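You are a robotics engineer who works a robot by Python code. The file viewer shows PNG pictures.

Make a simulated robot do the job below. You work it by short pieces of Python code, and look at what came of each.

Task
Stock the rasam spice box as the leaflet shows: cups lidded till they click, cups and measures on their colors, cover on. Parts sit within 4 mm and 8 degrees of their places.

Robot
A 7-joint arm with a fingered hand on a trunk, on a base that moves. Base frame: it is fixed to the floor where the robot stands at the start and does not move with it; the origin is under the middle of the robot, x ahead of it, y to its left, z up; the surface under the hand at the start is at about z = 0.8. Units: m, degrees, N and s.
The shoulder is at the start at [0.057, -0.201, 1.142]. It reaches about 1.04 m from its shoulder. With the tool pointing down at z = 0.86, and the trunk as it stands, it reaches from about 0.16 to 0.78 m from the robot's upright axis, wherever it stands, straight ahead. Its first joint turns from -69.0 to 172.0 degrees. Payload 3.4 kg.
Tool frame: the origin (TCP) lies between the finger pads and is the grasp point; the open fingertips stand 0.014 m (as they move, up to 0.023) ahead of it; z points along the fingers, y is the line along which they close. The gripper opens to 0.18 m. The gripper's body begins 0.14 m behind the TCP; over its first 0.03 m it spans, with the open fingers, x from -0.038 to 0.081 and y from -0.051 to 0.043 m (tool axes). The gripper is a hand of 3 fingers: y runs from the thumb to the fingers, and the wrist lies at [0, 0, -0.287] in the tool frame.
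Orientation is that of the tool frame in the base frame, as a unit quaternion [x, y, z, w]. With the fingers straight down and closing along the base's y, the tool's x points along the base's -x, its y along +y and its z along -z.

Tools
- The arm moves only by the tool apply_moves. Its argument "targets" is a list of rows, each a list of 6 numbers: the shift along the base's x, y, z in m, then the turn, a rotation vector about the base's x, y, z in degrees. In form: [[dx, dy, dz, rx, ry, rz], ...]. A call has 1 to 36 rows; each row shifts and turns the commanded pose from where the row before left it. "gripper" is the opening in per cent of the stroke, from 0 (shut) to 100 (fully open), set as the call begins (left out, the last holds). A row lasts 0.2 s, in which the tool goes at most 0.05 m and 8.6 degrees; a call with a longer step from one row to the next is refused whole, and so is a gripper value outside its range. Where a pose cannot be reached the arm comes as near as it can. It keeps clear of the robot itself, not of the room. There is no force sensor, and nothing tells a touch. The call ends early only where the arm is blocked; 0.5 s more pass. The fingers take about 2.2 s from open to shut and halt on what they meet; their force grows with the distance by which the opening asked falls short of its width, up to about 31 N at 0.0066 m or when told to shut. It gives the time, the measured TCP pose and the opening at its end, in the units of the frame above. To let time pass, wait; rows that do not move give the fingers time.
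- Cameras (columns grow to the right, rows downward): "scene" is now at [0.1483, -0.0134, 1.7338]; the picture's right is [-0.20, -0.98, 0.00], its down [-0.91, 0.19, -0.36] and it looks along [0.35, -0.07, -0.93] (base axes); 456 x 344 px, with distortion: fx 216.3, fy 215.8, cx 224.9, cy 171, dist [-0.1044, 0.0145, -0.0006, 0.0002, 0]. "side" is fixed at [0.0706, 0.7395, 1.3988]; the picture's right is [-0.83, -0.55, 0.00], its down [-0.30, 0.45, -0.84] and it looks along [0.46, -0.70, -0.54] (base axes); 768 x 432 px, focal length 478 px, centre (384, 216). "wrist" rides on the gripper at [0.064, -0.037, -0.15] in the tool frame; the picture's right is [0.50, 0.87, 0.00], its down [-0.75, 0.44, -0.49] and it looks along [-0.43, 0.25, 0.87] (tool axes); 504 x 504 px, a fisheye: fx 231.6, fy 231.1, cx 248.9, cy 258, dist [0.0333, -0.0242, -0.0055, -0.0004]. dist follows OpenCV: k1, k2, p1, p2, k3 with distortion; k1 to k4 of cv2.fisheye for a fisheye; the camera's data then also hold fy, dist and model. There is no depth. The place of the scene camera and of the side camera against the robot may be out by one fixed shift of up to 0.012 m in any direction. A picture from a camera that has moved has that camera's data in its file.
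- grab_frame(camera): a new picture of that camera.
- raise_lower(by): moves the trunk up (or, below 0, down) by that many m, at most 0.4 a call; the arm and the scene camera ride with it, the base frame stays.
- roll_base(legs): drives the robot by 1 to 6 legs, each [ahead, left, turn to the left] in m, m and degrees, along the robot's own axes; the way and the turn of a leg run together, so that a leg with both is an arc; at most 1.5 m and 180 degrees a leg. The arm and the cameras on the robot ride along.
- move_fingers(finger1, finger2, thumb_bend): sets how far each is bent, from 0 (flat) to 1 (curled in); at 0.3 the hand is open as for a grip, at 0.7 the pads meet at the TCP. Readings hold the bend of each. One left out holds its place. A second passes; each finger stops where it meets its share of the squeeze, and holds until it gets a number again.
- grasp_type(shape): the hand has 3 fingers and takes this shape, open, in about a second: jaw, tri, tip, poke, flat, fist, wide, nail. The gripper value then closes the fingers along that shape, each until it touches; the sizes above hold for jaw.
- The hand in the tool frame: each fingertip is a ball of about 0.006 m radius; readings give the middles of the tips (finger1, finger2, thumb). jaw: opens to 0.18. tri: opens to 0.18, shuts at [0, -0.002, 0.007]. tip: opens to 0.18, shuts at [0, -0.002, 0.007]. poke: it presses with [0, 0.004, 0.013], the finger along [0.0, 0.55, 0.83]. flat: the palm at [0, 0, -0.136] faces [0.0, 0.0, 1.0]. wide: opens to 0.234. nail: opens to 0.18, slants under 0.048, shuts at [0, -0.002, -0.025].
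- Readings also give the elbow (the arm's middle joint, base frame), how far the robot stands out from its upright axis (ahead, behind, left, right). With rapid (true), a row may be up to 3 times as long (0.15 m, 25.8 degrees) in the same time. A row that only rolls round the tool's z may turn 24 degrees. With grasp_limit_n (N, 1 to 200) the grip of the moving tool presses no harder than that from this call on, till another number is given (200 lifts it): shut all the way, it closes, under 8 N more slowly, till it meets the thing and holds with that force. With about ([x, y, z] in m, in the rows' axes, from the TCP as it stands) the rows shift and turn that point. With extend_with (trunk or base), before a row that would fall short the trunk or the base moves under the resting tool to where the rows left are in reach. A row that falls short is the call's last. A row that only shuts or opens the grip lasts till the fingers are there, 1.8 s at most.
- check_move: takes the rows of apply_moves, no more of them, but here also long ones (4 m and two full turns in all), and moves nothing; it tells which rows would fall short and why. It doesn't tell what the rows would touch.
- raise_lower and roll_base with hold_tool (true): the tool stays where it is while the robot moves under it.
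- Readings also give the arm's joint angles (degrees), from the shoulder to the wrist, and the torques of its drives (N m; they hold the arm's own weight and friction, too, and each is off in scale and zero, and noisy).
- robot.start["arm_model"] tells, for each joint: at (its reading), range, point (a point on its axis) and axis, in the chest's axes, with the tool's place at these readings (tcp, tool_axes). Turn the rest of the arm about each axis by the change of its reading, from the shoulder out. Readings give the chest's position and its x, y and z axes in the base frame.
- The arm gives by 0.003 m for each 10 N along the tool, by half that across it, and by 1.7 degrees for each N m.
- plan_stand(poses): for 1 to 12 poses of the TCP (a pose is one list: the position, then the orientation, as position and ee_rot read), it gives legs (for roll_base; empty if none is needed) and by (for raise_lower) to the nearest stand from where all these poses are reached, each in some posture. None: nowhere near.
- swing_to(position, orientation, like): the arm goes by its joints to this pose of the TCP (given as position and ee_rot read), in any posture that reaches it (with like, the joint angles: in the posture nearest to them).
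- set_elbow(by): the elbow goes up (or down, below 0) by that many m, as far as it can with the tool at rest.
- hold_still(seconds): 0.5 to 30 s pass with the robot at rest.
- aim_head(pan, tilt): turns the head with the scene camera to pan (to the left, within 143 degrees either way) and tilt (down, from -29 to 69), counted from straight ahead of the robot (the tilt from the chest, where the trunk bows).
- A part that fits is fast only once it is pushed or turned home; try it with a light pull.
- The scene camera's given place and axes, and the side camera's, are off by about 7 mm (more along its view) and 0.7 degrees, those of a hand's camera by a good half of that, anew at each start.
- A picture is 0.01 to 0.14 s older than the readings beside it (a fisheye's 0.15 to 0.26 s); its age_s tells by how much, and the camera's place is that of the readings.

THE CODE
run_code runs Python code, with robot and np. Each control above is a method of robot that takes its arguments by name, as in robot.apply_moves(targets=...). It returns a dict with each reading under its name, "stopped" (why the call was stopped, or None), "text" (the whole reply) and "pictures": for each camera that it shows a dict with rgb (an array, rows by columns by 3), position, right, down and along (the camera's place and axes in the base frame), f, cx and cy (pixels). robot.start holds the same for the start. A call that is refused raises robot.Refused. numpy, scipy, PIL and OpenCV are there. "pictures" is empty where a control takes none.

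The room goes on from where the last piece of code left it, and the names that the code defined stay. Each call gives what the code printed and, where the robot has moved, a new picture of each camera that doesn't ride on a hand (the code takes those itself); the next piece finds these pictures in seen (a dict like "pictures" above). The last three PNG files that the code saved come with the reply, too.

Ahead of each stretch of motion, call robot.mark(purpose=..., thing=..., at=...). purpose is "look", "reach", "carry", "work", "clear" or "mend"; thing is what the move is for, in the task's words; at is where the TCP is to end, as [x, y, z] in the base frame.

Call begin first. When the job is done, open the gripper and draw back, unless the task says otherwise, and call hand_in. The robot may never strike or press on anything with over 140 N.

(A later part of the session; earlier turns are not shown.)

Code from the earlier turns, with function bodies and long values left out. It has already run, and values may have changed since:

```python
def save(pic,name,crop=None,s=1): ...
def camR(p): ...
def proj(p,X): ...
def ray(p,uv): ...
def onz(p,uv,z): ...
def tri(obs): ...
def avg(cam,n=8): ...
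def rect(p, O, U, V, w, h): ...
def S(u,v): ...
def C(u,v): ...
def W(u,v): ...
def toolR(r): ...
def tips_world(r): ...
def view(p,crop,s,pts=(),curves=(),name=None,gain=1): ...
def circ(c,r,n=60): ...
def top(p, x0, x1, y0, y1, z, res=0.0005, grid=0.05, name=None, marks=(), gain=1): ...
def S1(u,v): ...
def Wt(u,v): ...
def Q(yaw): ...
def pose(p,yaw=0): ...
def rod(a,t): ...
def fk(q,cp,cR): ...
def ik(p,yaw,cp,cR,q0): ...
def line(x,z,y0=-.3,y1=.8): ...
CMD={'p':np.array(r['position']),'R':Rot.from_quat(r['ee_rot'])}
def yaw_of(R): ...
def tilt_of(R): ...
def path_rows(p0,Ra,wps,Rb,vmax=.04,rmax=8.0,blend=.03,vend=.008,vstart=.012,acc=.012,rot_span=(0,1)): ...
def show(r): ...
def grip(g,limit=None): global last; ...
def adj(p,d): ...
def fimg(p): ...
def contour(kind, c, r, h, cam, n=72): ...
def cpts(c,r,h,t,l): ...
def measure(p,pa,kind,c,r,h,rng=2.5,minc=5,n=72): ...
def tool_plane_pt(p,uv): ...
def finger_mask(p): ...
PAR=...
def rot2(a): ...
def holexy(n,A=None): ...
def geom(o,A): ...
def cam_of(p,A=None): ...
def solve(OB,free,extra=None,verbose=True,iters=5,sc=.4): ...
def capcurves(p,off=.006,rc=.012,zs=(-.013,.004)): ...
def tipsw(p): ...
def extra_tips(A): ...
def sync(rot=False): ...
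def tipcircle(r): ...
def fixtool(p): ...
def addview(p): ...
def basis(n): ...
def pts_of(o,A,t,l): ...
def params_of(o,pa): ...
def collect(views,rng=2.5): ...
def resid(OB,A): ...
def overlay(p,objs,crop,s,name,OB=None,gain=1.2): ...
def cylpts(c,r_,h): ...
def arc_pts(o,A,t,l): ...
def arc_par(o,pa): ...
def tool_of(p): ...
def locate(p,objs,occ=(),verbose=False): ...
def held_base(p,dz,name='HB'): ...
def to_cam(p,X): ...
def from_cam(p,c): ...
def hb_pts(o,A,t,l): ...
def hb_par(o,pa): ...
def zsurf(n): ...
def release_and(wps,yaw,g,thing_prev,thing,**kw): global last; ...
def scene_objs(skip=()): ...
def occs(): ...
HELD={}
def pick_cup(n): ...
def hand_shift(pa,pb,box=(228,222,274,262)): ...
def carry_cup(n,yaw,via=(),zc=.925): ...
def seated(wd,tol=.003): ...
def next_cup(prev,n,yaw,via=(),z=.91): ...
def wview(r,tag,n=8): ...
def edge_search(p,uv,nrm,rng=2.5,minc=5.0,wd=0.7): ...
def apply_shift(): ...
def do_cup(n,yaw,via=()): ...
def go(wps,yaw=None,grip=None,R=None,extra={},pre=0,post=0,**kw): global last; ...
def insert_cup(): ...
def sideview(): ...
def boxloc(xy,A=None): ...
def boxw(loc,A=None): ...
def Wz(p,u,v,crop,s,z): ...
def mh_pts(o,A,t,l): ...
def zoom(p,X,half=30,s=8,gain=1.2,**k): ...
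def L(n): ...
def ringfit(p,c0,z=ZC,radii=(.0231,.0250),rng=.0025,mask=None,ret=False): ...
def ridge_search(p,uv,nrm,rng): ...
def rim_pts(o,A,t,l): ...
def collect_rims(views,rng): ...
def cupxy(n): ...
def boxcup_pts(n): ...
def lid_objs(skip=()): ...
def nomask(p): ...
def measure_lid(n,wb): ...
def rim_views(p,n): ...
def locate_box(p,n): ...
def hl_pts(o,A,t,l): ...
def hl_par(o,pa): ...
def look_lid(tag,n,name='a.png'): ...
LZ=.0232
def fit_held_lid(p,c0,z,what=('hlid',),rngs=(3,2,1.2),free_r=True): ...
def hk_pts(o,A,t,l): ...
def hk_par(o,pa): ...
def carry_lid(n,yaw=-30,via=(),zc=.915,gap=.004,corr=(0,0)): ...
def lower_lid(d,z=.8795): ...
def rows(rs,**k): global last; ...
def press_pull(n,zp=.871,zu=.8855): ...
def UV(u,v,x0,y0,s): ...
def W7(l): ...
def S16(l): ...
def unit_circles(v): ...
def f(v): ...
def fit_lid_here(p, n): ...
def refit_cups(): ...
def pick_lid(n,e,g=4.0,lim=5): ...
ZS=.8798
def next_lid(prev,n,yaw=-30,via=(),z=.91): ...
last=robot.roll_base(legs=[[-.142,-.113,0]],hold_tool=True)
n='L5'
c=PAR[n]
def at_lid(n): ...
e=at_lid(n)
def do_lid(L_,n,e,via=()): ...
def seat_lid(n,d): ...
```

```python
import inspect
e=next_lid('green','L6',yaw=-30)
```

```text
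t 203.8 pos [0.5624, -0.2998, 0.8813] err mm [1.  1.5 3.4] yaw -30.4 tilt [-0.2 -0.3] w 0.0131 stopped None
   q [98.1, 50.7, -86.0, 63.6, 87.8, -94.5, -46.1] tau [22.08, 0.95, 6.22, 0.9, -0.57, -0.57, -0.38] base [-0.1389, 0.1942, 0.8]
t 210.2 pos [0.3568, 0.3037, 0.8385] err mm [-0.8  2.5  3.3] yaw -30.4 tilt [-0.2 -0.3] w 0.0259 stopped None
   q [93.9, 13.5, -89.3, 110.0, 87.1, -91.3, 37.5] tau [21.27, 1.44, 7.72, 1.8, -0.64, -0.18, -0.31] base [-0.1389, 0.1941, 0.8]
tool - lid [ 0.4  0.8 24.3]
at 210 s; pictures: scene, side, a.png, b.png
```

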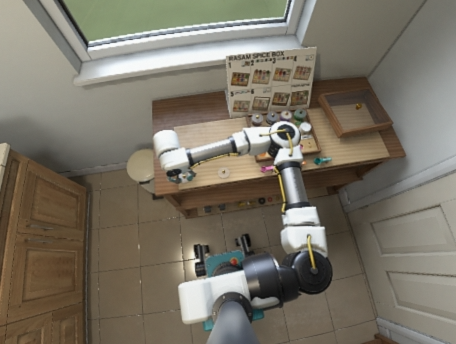

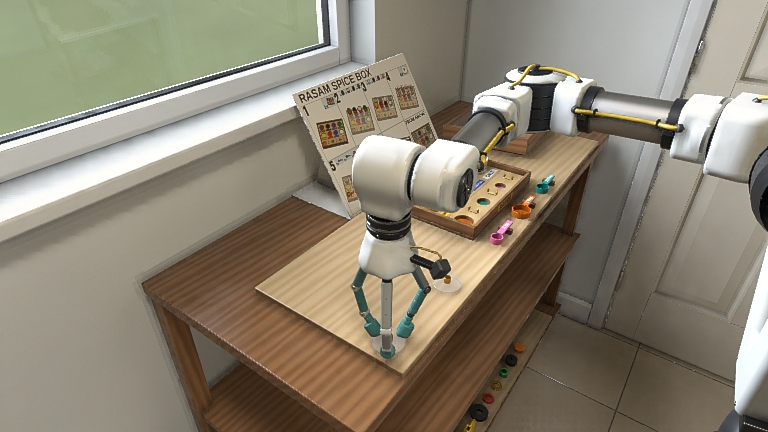

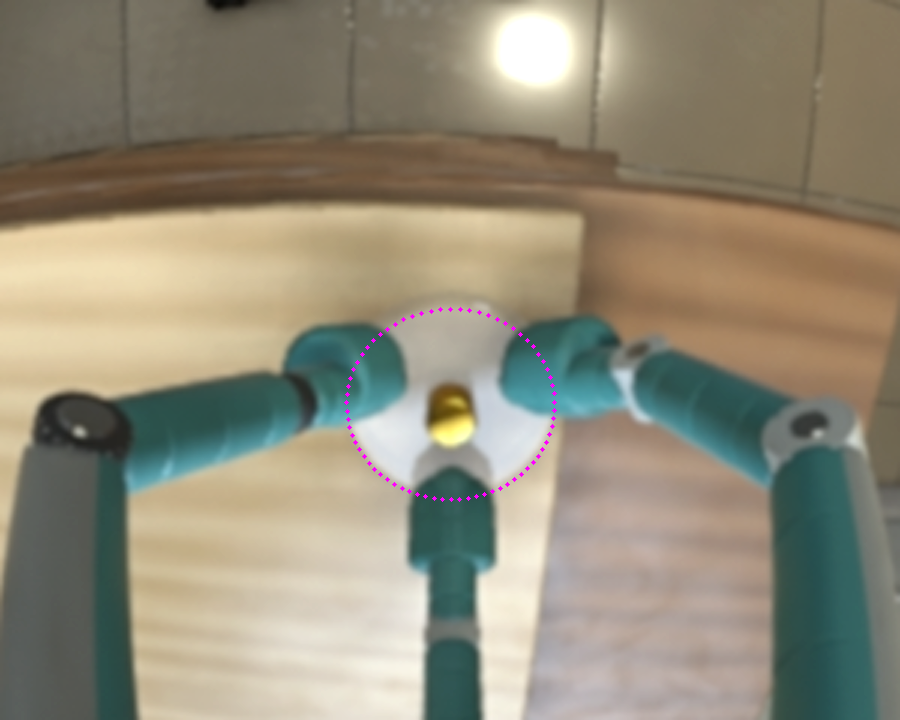

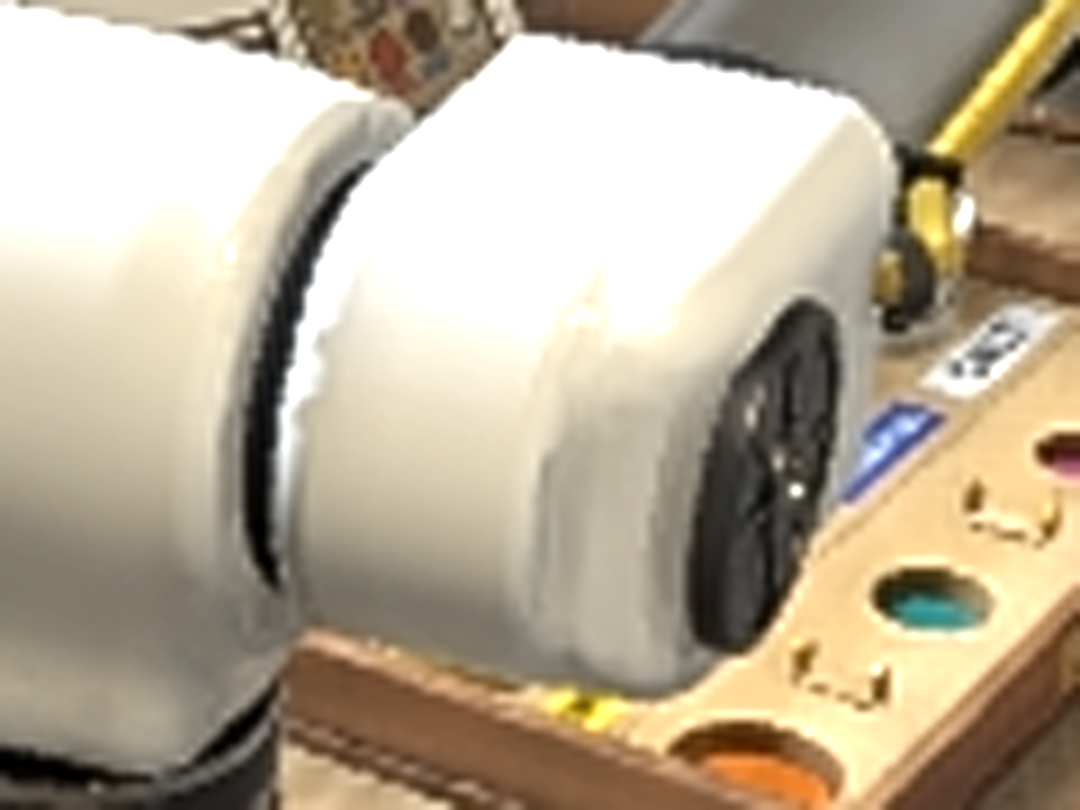

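```python
do_lid('L6','salt',np.array([e[0],e[1],.024]))
```

```text
t 211.3 pos [0.3568, 0.302, 0.8376] err mm [-0.8  0.8  2.4] yaw -30.4 tilt [-0.2 -0.3] w 0.0133 stopped None
   q [93.9, 13.4, -89.4, 109.9, 87.0, -91.3, 37.5] tau [21.26, 0.35, 7.98, 1.68, -0.45, -0.06, -0.21] base [-0.139, 0.1942, 0.8]
   tips [[0.0105, 0.0043, 0.0058], [-0.0085, 0.0058, 0.0056], [-0.0002, -0.0101, 0.006]] centre [0.6 0.5] r 10.6 by tips [0.3577 0.3008] dz 14.8
   hlid [array([0.3584, 0.3008]), array([0.0268])] n 42 med 0.10
   hknob [array([0.3588, 0.3009])] n 28 med 0.31
t 216.1 pos [0.4838, -0.3004, 0.8945] err mm [-0.7 -0.2  1.5] yaw -30.4 tilt [ 0.1 -0.5] w 0.0112 stopped None
   q [96.0, 64.3, -82.1, 86.4, 88.3, -97.0, -37.1] tau [20.29, 0.99, 9.27, 0.95, -0.87, -0.29, -0.16] base [-0.1389, 0.1942, 0.8]
view [ 1.1  2.  -0.8  0.8 -2.  -1.9] n 275 med 0.12
   hlid [array([ 0.4847, -0.2981]), array([0.0263])] n 41 med 0.19
   hknob [array([ 0.4863, -0.2995])] n 28 med 0.12
true-cmd [ 0.5 -0.4  2.4] tips r 10.8 gap 8.4
delta by table [-0.5  0.5] tips [0.2 1. ] disc [ 0.2 -1.3] knob [-1.4  0.1]
[[0.0099, 0.0053, 0.007], [-0.0088, 0.0058, 0.0066], [-0.0006, -0.0107, 0.0067]]
at 216 s; pictures: scene, side, a.png, b.png
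```

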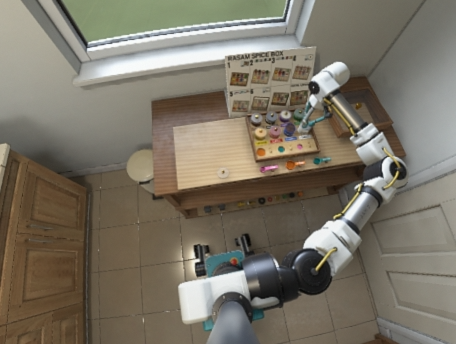

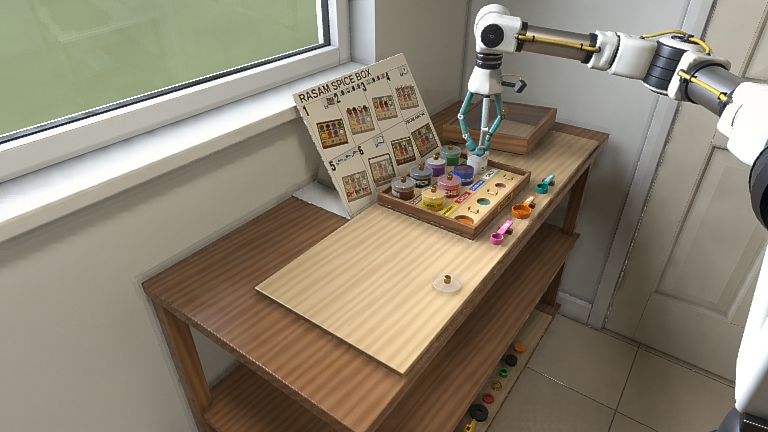

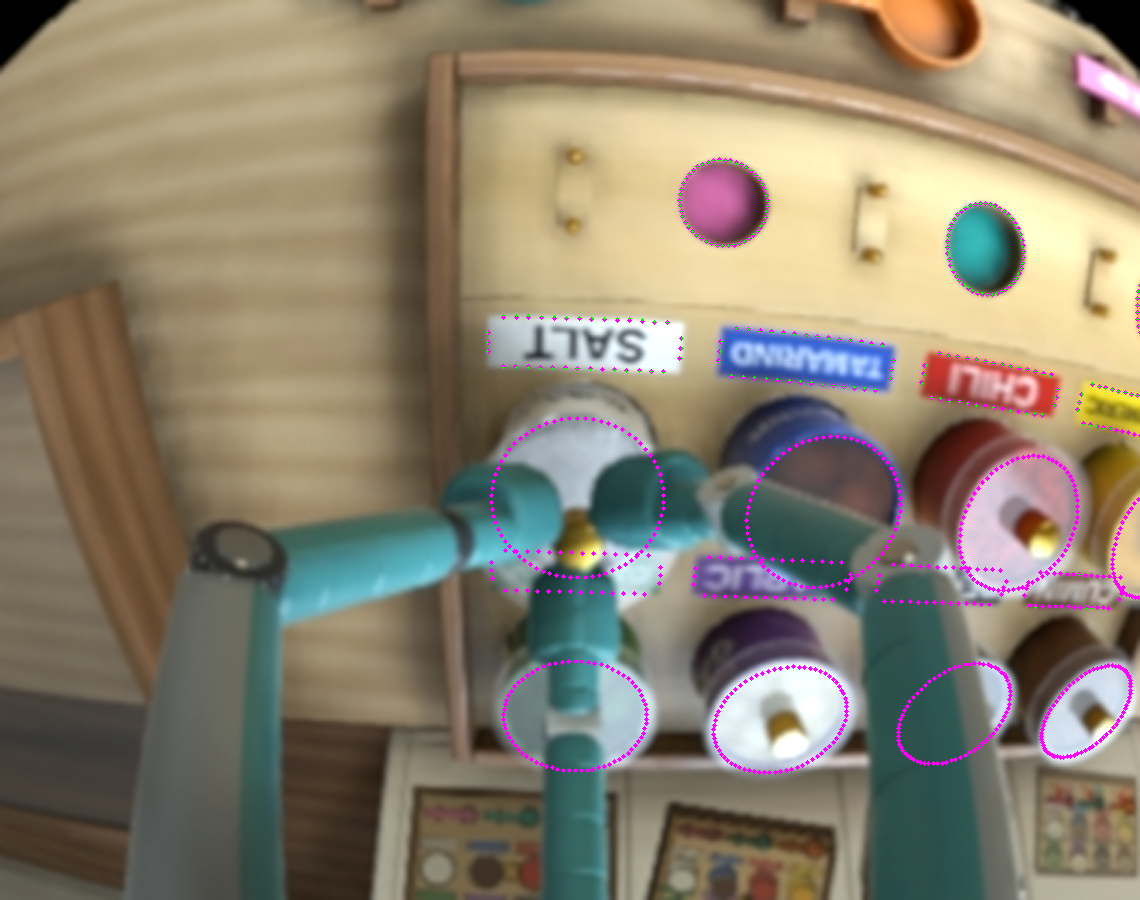

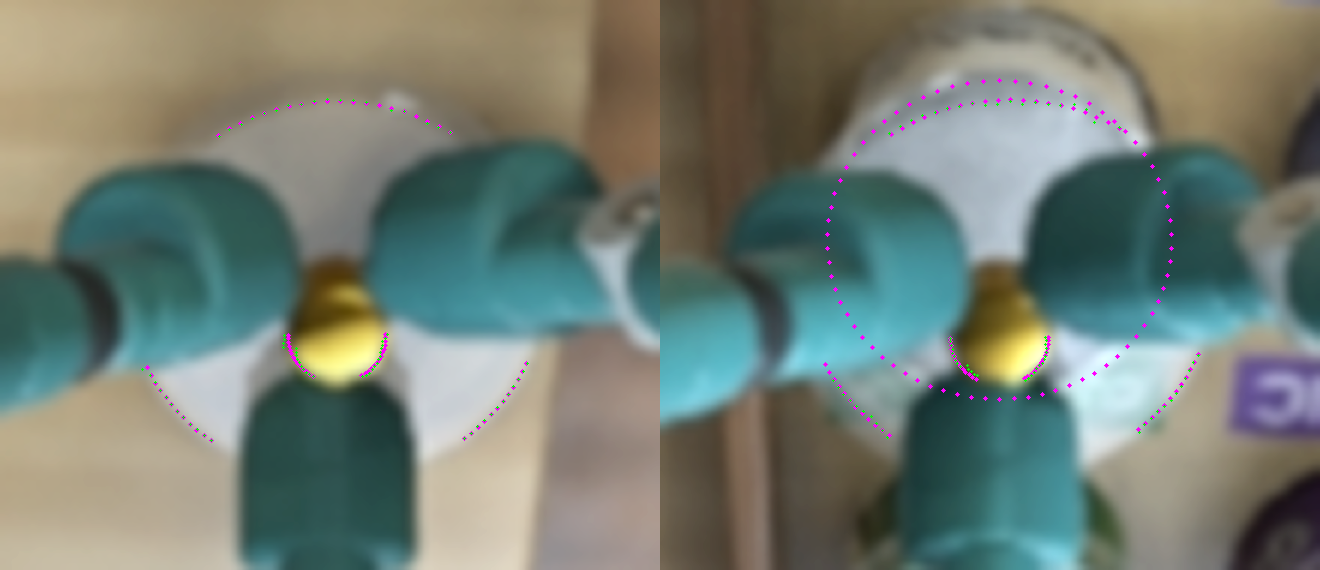

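```python
print(last['elbow'])
print(seat_lid('salt',(-.0001,0.0)))
```

```text
[0.1192, -0.3327, 1.1431]
t 217.8 pos [0.484, -0.2979, 0.8813] err mm [-0.4  2.3  3.5] yaw -30.5 tilt [ 0.21 -0.53] w 0.012 stopped None
   q [94.5, 64.6, -82.2, 87.0, 87.7, -95.4, -36.8] tau [16.64, 0.38, 6.78, 0.47, -0.32, -0.17, -0.29] base [-0.1389, 0.1942, 0.8]
view [ 0.3  0.3  1.7  0.4  0.5 -1.1] n 282 med 0.18
z after lowering 0.8803 ze 0.0008
t 218.7 pos [0.4846, -0.2973, 0.8812] err mm [ 0.2  2.9 10.2] yaw -30.6 tilt [ 0.38 -0.34] w 0.0137 stopped None
   q [94.2, 64.5, -82.1, 86.5, 87.7, -95.1, -37.1] tau [10.05, 1.54, 2.67, 1.48, 0.43, -0.15, -0.24] base [-0.1389, 0.1942, 0.8]
view [ 0.3 -0.8  0.7 -0.6  0.6 -1.2] n 279 med 0.19
pressed z 0.8787 [[0.01, 0.0046, 0.0058], [-0.0086, 0.0033, 0.0063], [-0.0005, -0.0107, 0.0053]]
t 219.7 pos [0.4834, -0.2995, 0.8842] err mm [-1.   0.7 -1. ] yaw -30.4 tilt [-0.09 -0.33] w 0.0125 stopped None
   q [94.7, 64.5, -81.7, 86.8, 88.0, -96.3, -36.8] tau [21.17, 1.6, 9.57, 1.28, -0.75, -0.45, -0.23] base [-0.1389, 0.1941, 0.8]
view [ 0.2 -0.4  3.   0.5  1.6 -0.9] n 278 med 0.20
pulled z 0.8821 [[0.0105, 0.0044, 0.0058], [-0.0086, 0.0062, 0.0065], [0.0, -0.0097, 0.006]]
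True
at 220 s; pictures: scene, side, a.png, b.png
```

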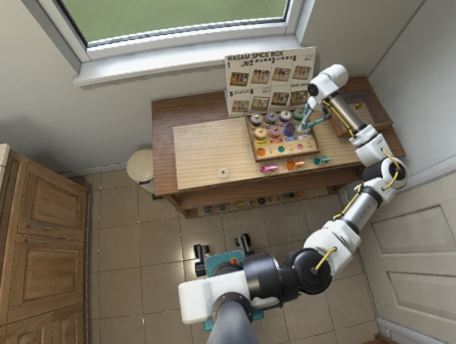

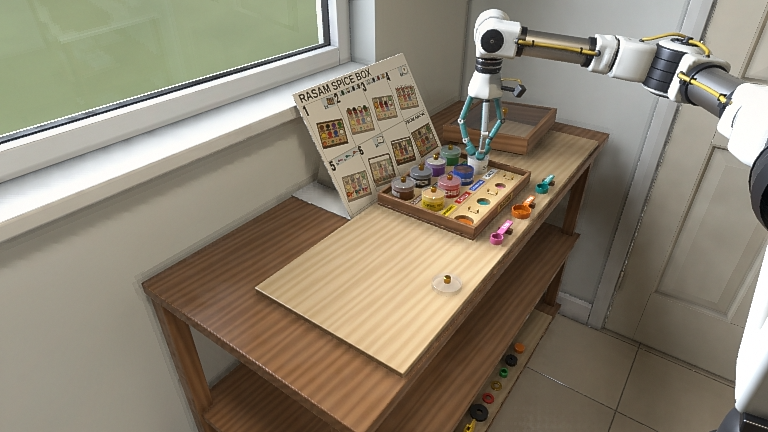

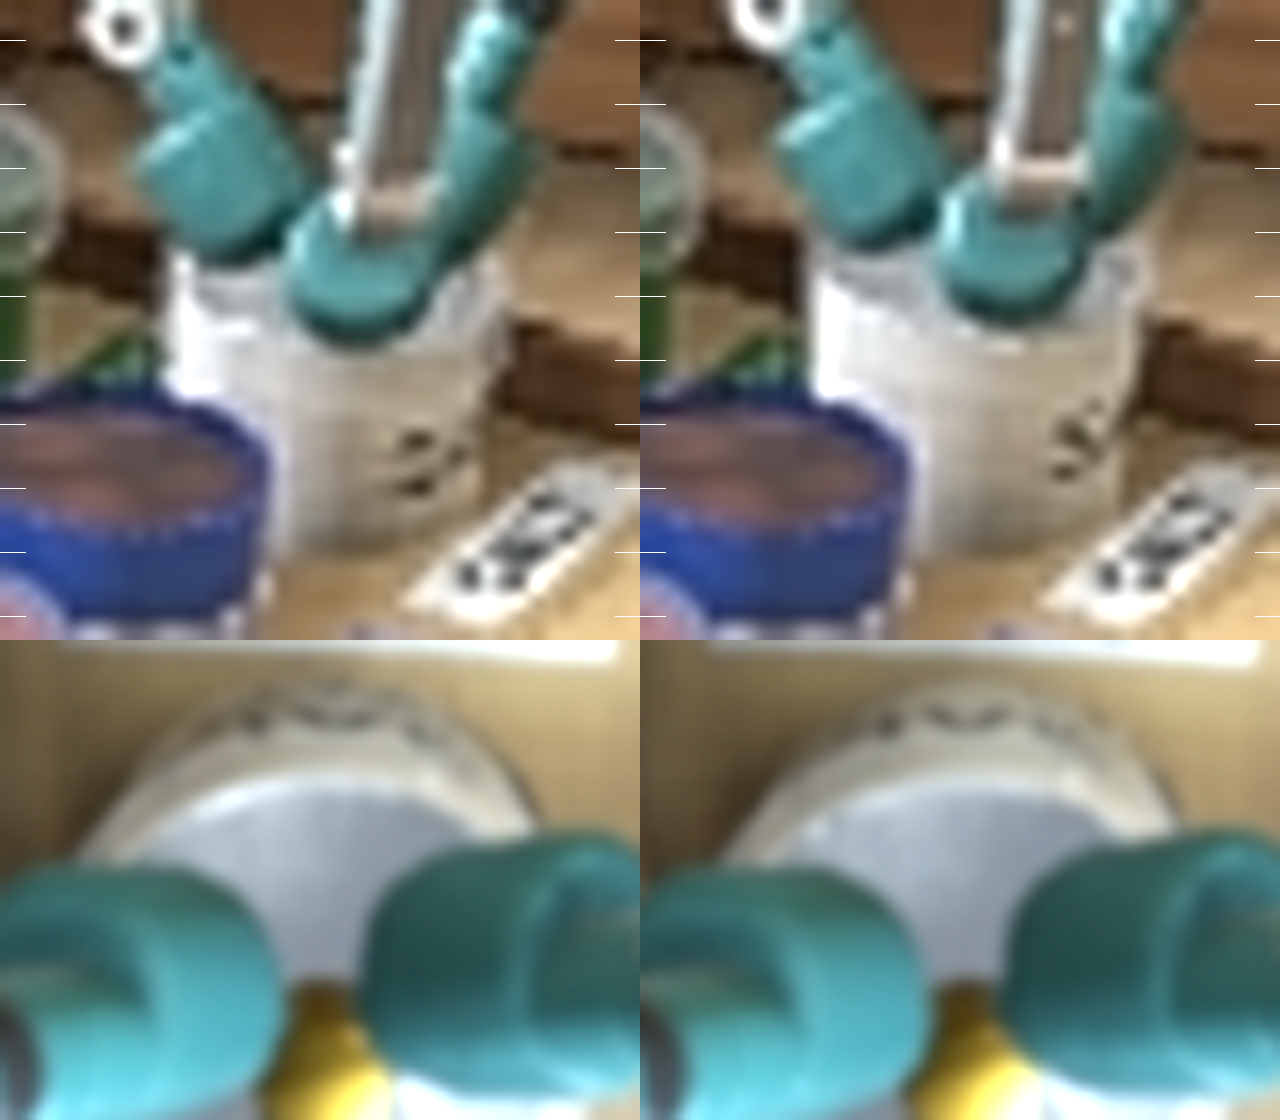

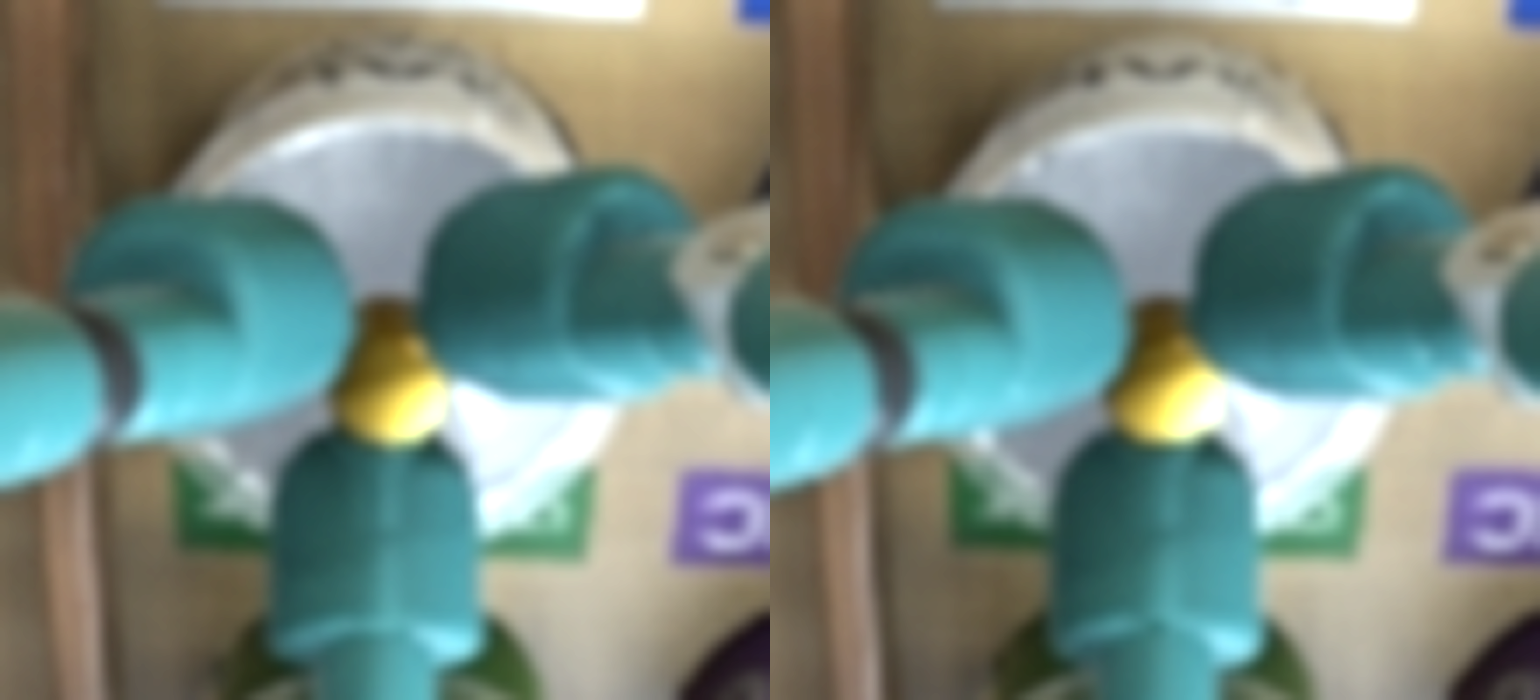

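```python
e=next_lid('salt','L4',yaw=-30)
```

```text
t 220.2 pos [0.4837, -0.2994, 0.8807] err mm [-0.7  0.8  2.2] yaw -30.5 tilt [-0.09 -0.33] w 0.0123 stopped None
   q [94.3, 64.7, -81.7, 87.1, 87.8, -95.9, -36.7] tau [18.44, 1.1, 8.25, 1.53, -0.56, -0.27, -0.22] base [-0.1388, 0.1942, 0.8]
t 225.8 pos [0.3462, 0.126, 0.8376] err mm [-0.7  1.8  2.4] yaw -30.5 tilt [-0.09 -0.33] w 0.0263 stopped None
   q [91.8, 39.7, -87.0, 127.9, 86.4, -92.7, 29.1] tau [18.48, 1.0, 5.95, 1.35, -0.74, 0.04, -0.26] base [-0.1388, 0.1941, 0.8]
tool - lid [-0.4 -0.9 25.1]
at 226 s; pictures: scene, side, a.png, b.png
```

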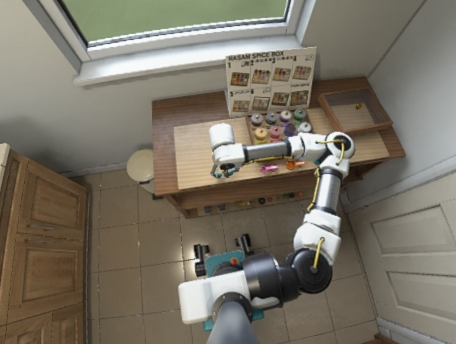

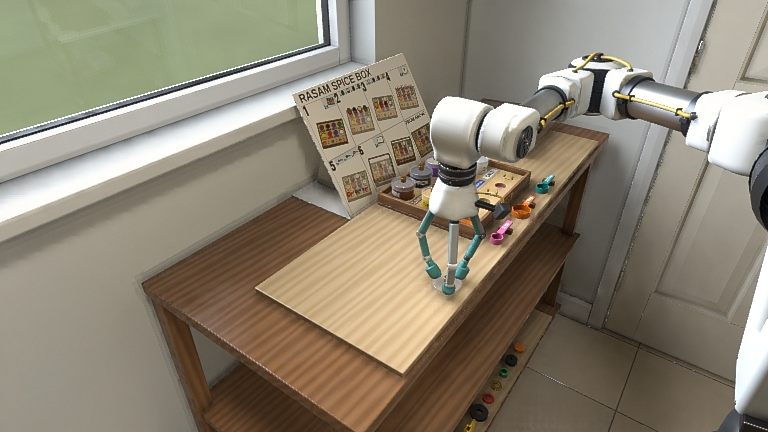

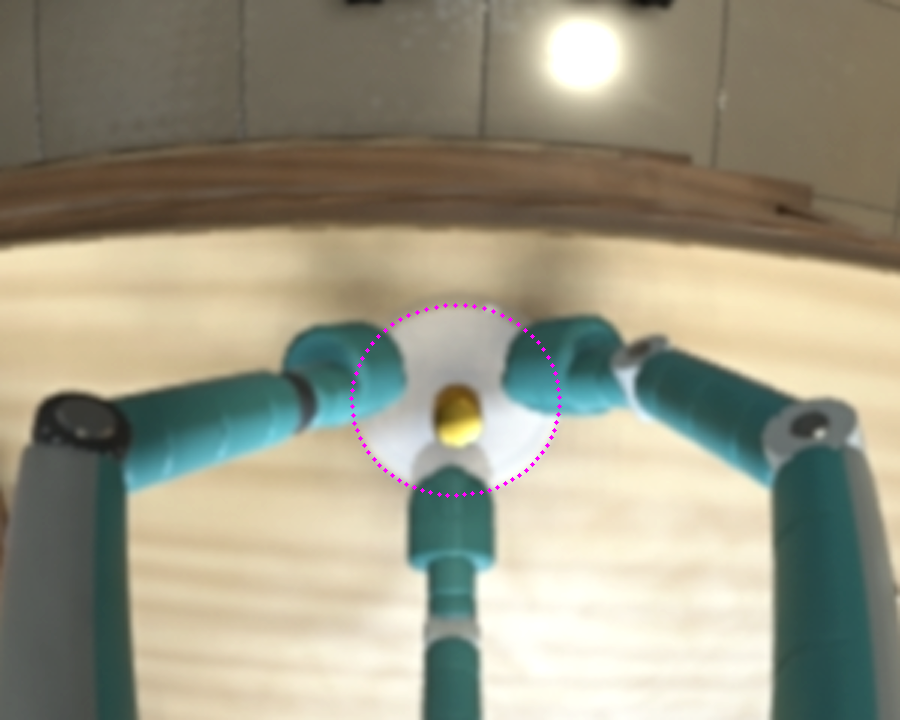

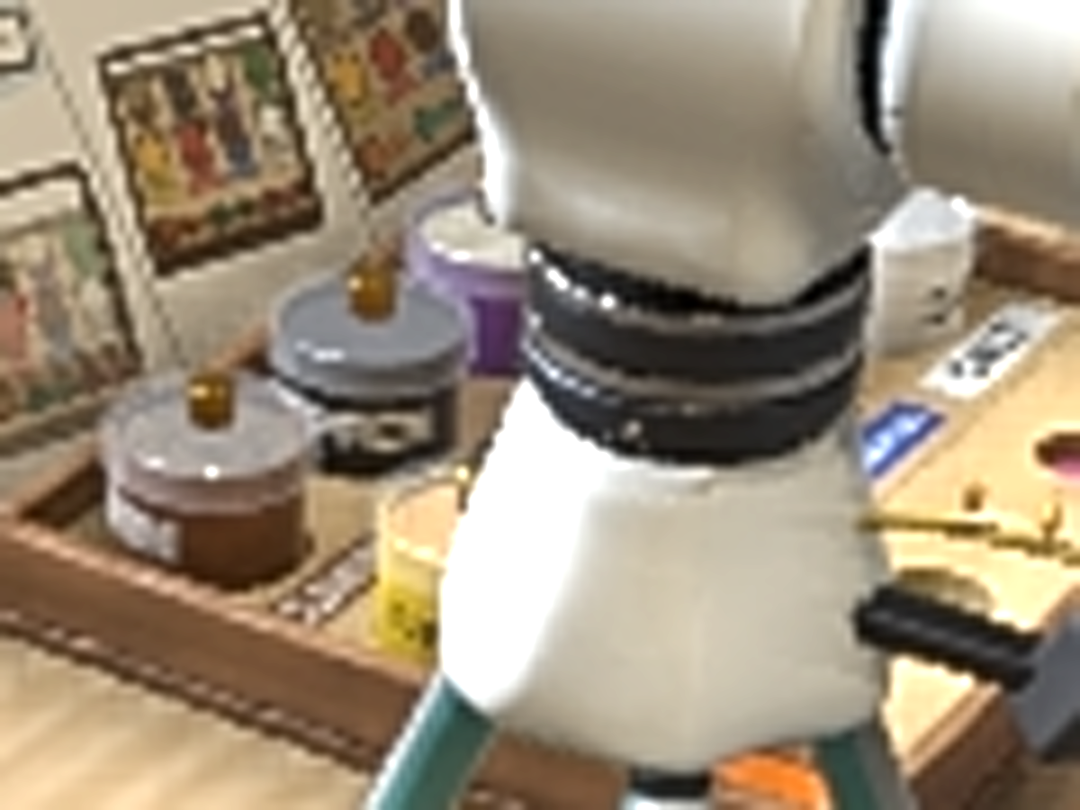

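```python
do_lid('L4','tamarind',np.array([e[0],e[1],.024]))
```

```text
t 226.9 pos [0.3454, 0.1254, 0.8366] err mm [-1.5  1.2  1.4] yaw -30.5 tilt [-0.06 -0.22] w 0.0141 stopped None
   q [91.7, 39.7, -87.0, 127.9, 86.3, -92.6, 29.1] tau [19.73, 1.38, 6.64, 1.46, -0.53, -0.57, -0.22] base [-0.139, 0.1942, 0.8]
   tips [[0.0102, 0.0051, 0.0063], [-0.0105, 0.0055, 0.006], [-0.0004, -0.0105, 0.0055]] centre [-0.2  0.8] r 11.3 by tips [0.3467 0.1237] dz 14.5
   hlid [array([0.347 , 0.1231]), array([0.027])] n 42 med 0.09
   hknob [array([0.3478, 0.1232])] n 28 med 0.29
t 230.5 pos [0.4852, -0.2244, 0.8944] err mm [-2.1  1.9  1.4] yaw -30.4 tilt [-0.31 -0.27] w 0.0135 stopped None
   q [95.7, 61.7, -81.7, 94.0, 89.3, -97.4, -26.7] tau [20.3, 1.48, 8.5, 1.2, -0.91, -0.25, -0.12] base [-0.1389, 0.1942, 0.8]
view [-0.   0.7 -1.6 -0.3 -0.3 -1.5] n 274 med 0.10
   hlid [array([ 0.4861, -0.2273]), array([0.027])] n 42 med 0.17
   hknob [array([ 0.4864, -0.2269])] n 28 med 0.19
true-cmd [-1.7 -0.   2.1] tips r 10.5 gap 8.1
delta by table [1.8 0.1] tips [3.4 0.4] disc [2.2 1. ] knob [1.9 0.6]
[[0.0099, 0.004, 0.0049], [-0.0089, 0.0043, 0.0061], [-0.0001, -0.0111, 0.0065]]
at 230 s; pictures: scene, side, a.png, b.png
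```

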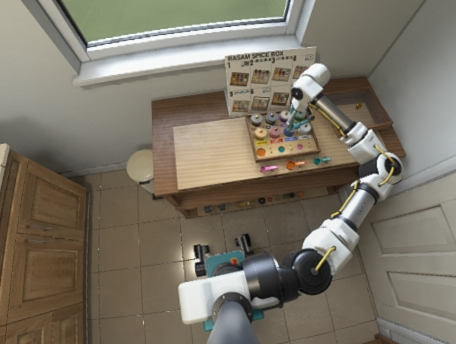

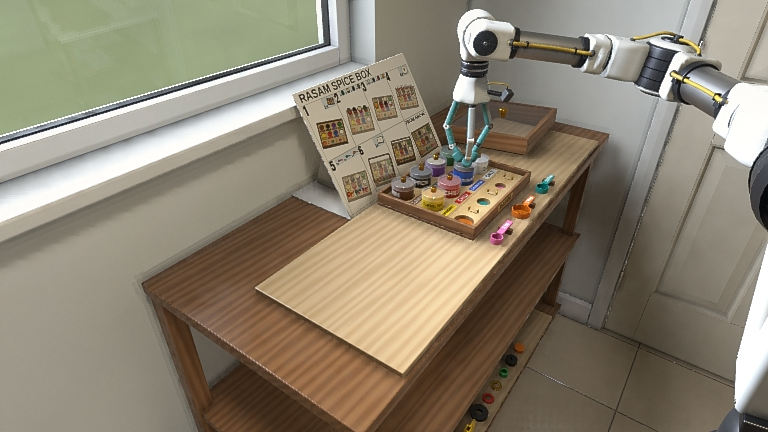

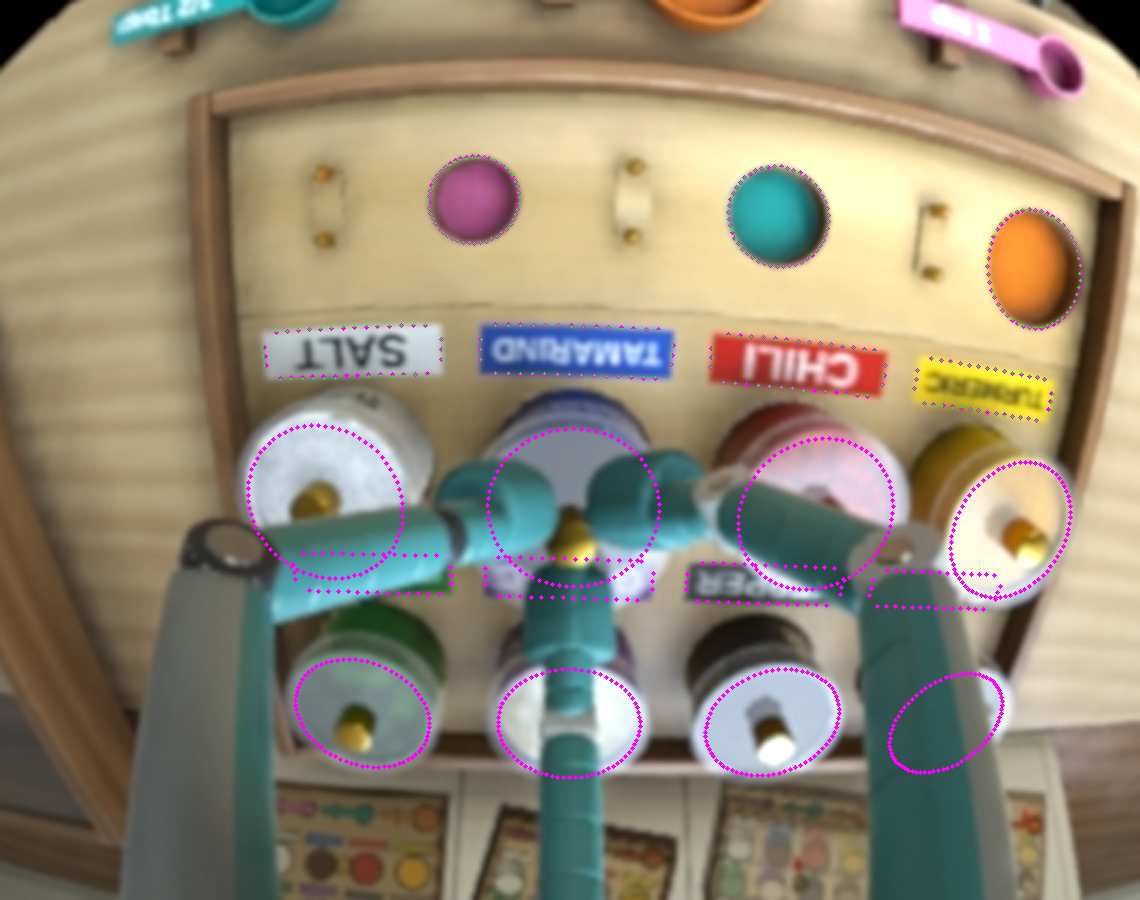

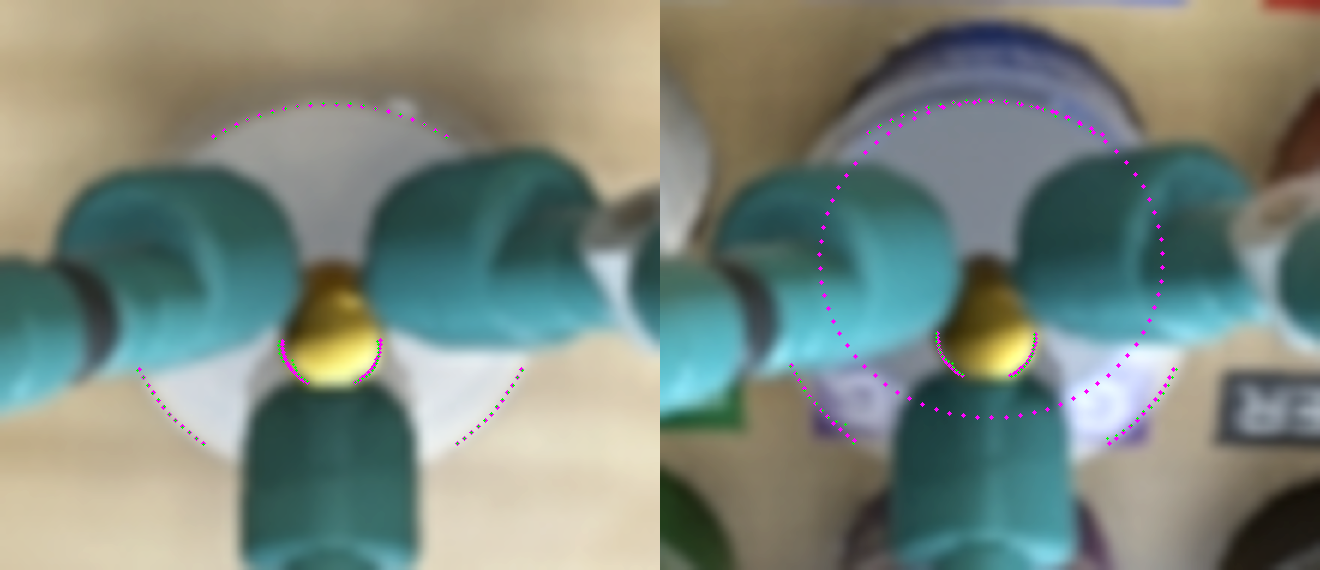

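```python
print(seat_lid('tamarind',(.0020,0.0004)))
```

```text
t 231.8 pos [0.4865, -0.2253, 0.8817] err mm [-2.8  0.6  3.7] yaw -30.6 tilt [-0.12 -0.44] w 0.0137 stopped None
   q [94.3, 61.5, -82.0, 93.9, 88.4, -96.0, -26.7] tau [17.61, 0.52, 6.45, 0.46, -0.29, -0.28, -0.24] base [-0.1388, 0.1942, 0.8]
view [-0.3  0.2 -0.  -0.2  0.1 -0.1] n 282 med 0.11
z after lowering 0.8797 ze 0.0006
t 232.6 pos [0.4865, -0.2254, 0.8813] err mm [-2.8  0.5 10.1] yaw -30.6 tilt [-0.01 -0.47] w 0.0148 stopped None
   q [94.1, 61.3, -81.9, 93.5, 88.2, -95.8, -27.0] tau [14.07, 0.08, 3.97, 0.93, -0.05, 0.25, -0.26] base [-0.1389, 0.1942, 0.8]
view [-0.2 -1.3  1.  -0.8  0.7 -0.4] n 282 med 0.11
pressed z 0.8786 [[0.0099, 0.004, 0.0049], [-0.0095, 0.0038, 0.0061], [0.0004, -0.0103, 0.0057]]
t 233.7 pos [0.4877, -0.2251, 0.8854] err mm [-1.6  0.8  0. ] yaw -30.5 tilt [-0.12 -0.44] w 0.0119 stopped None
   q [94.6, 61.3, -81.4, 93.7, 88.6, -96.8, -26.8] tau [22.09, 1.95, 9.8, 1.64, -0.82, -0.34, -0.16] base [-0.1389, 0.1941, 0.8]
view [-0.2 -1.   1.  -0.4  0.5  0.5] n 284 med 0.10
pulled z 0.8819 [[0.0102, 0.0046, 0.0069], [-0.0095, 0.0038, 0.0061], [-0.0002, -0.0112, 0.0072]]
True
at 234 s; pictures: scene, side, a.png, b.png
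```

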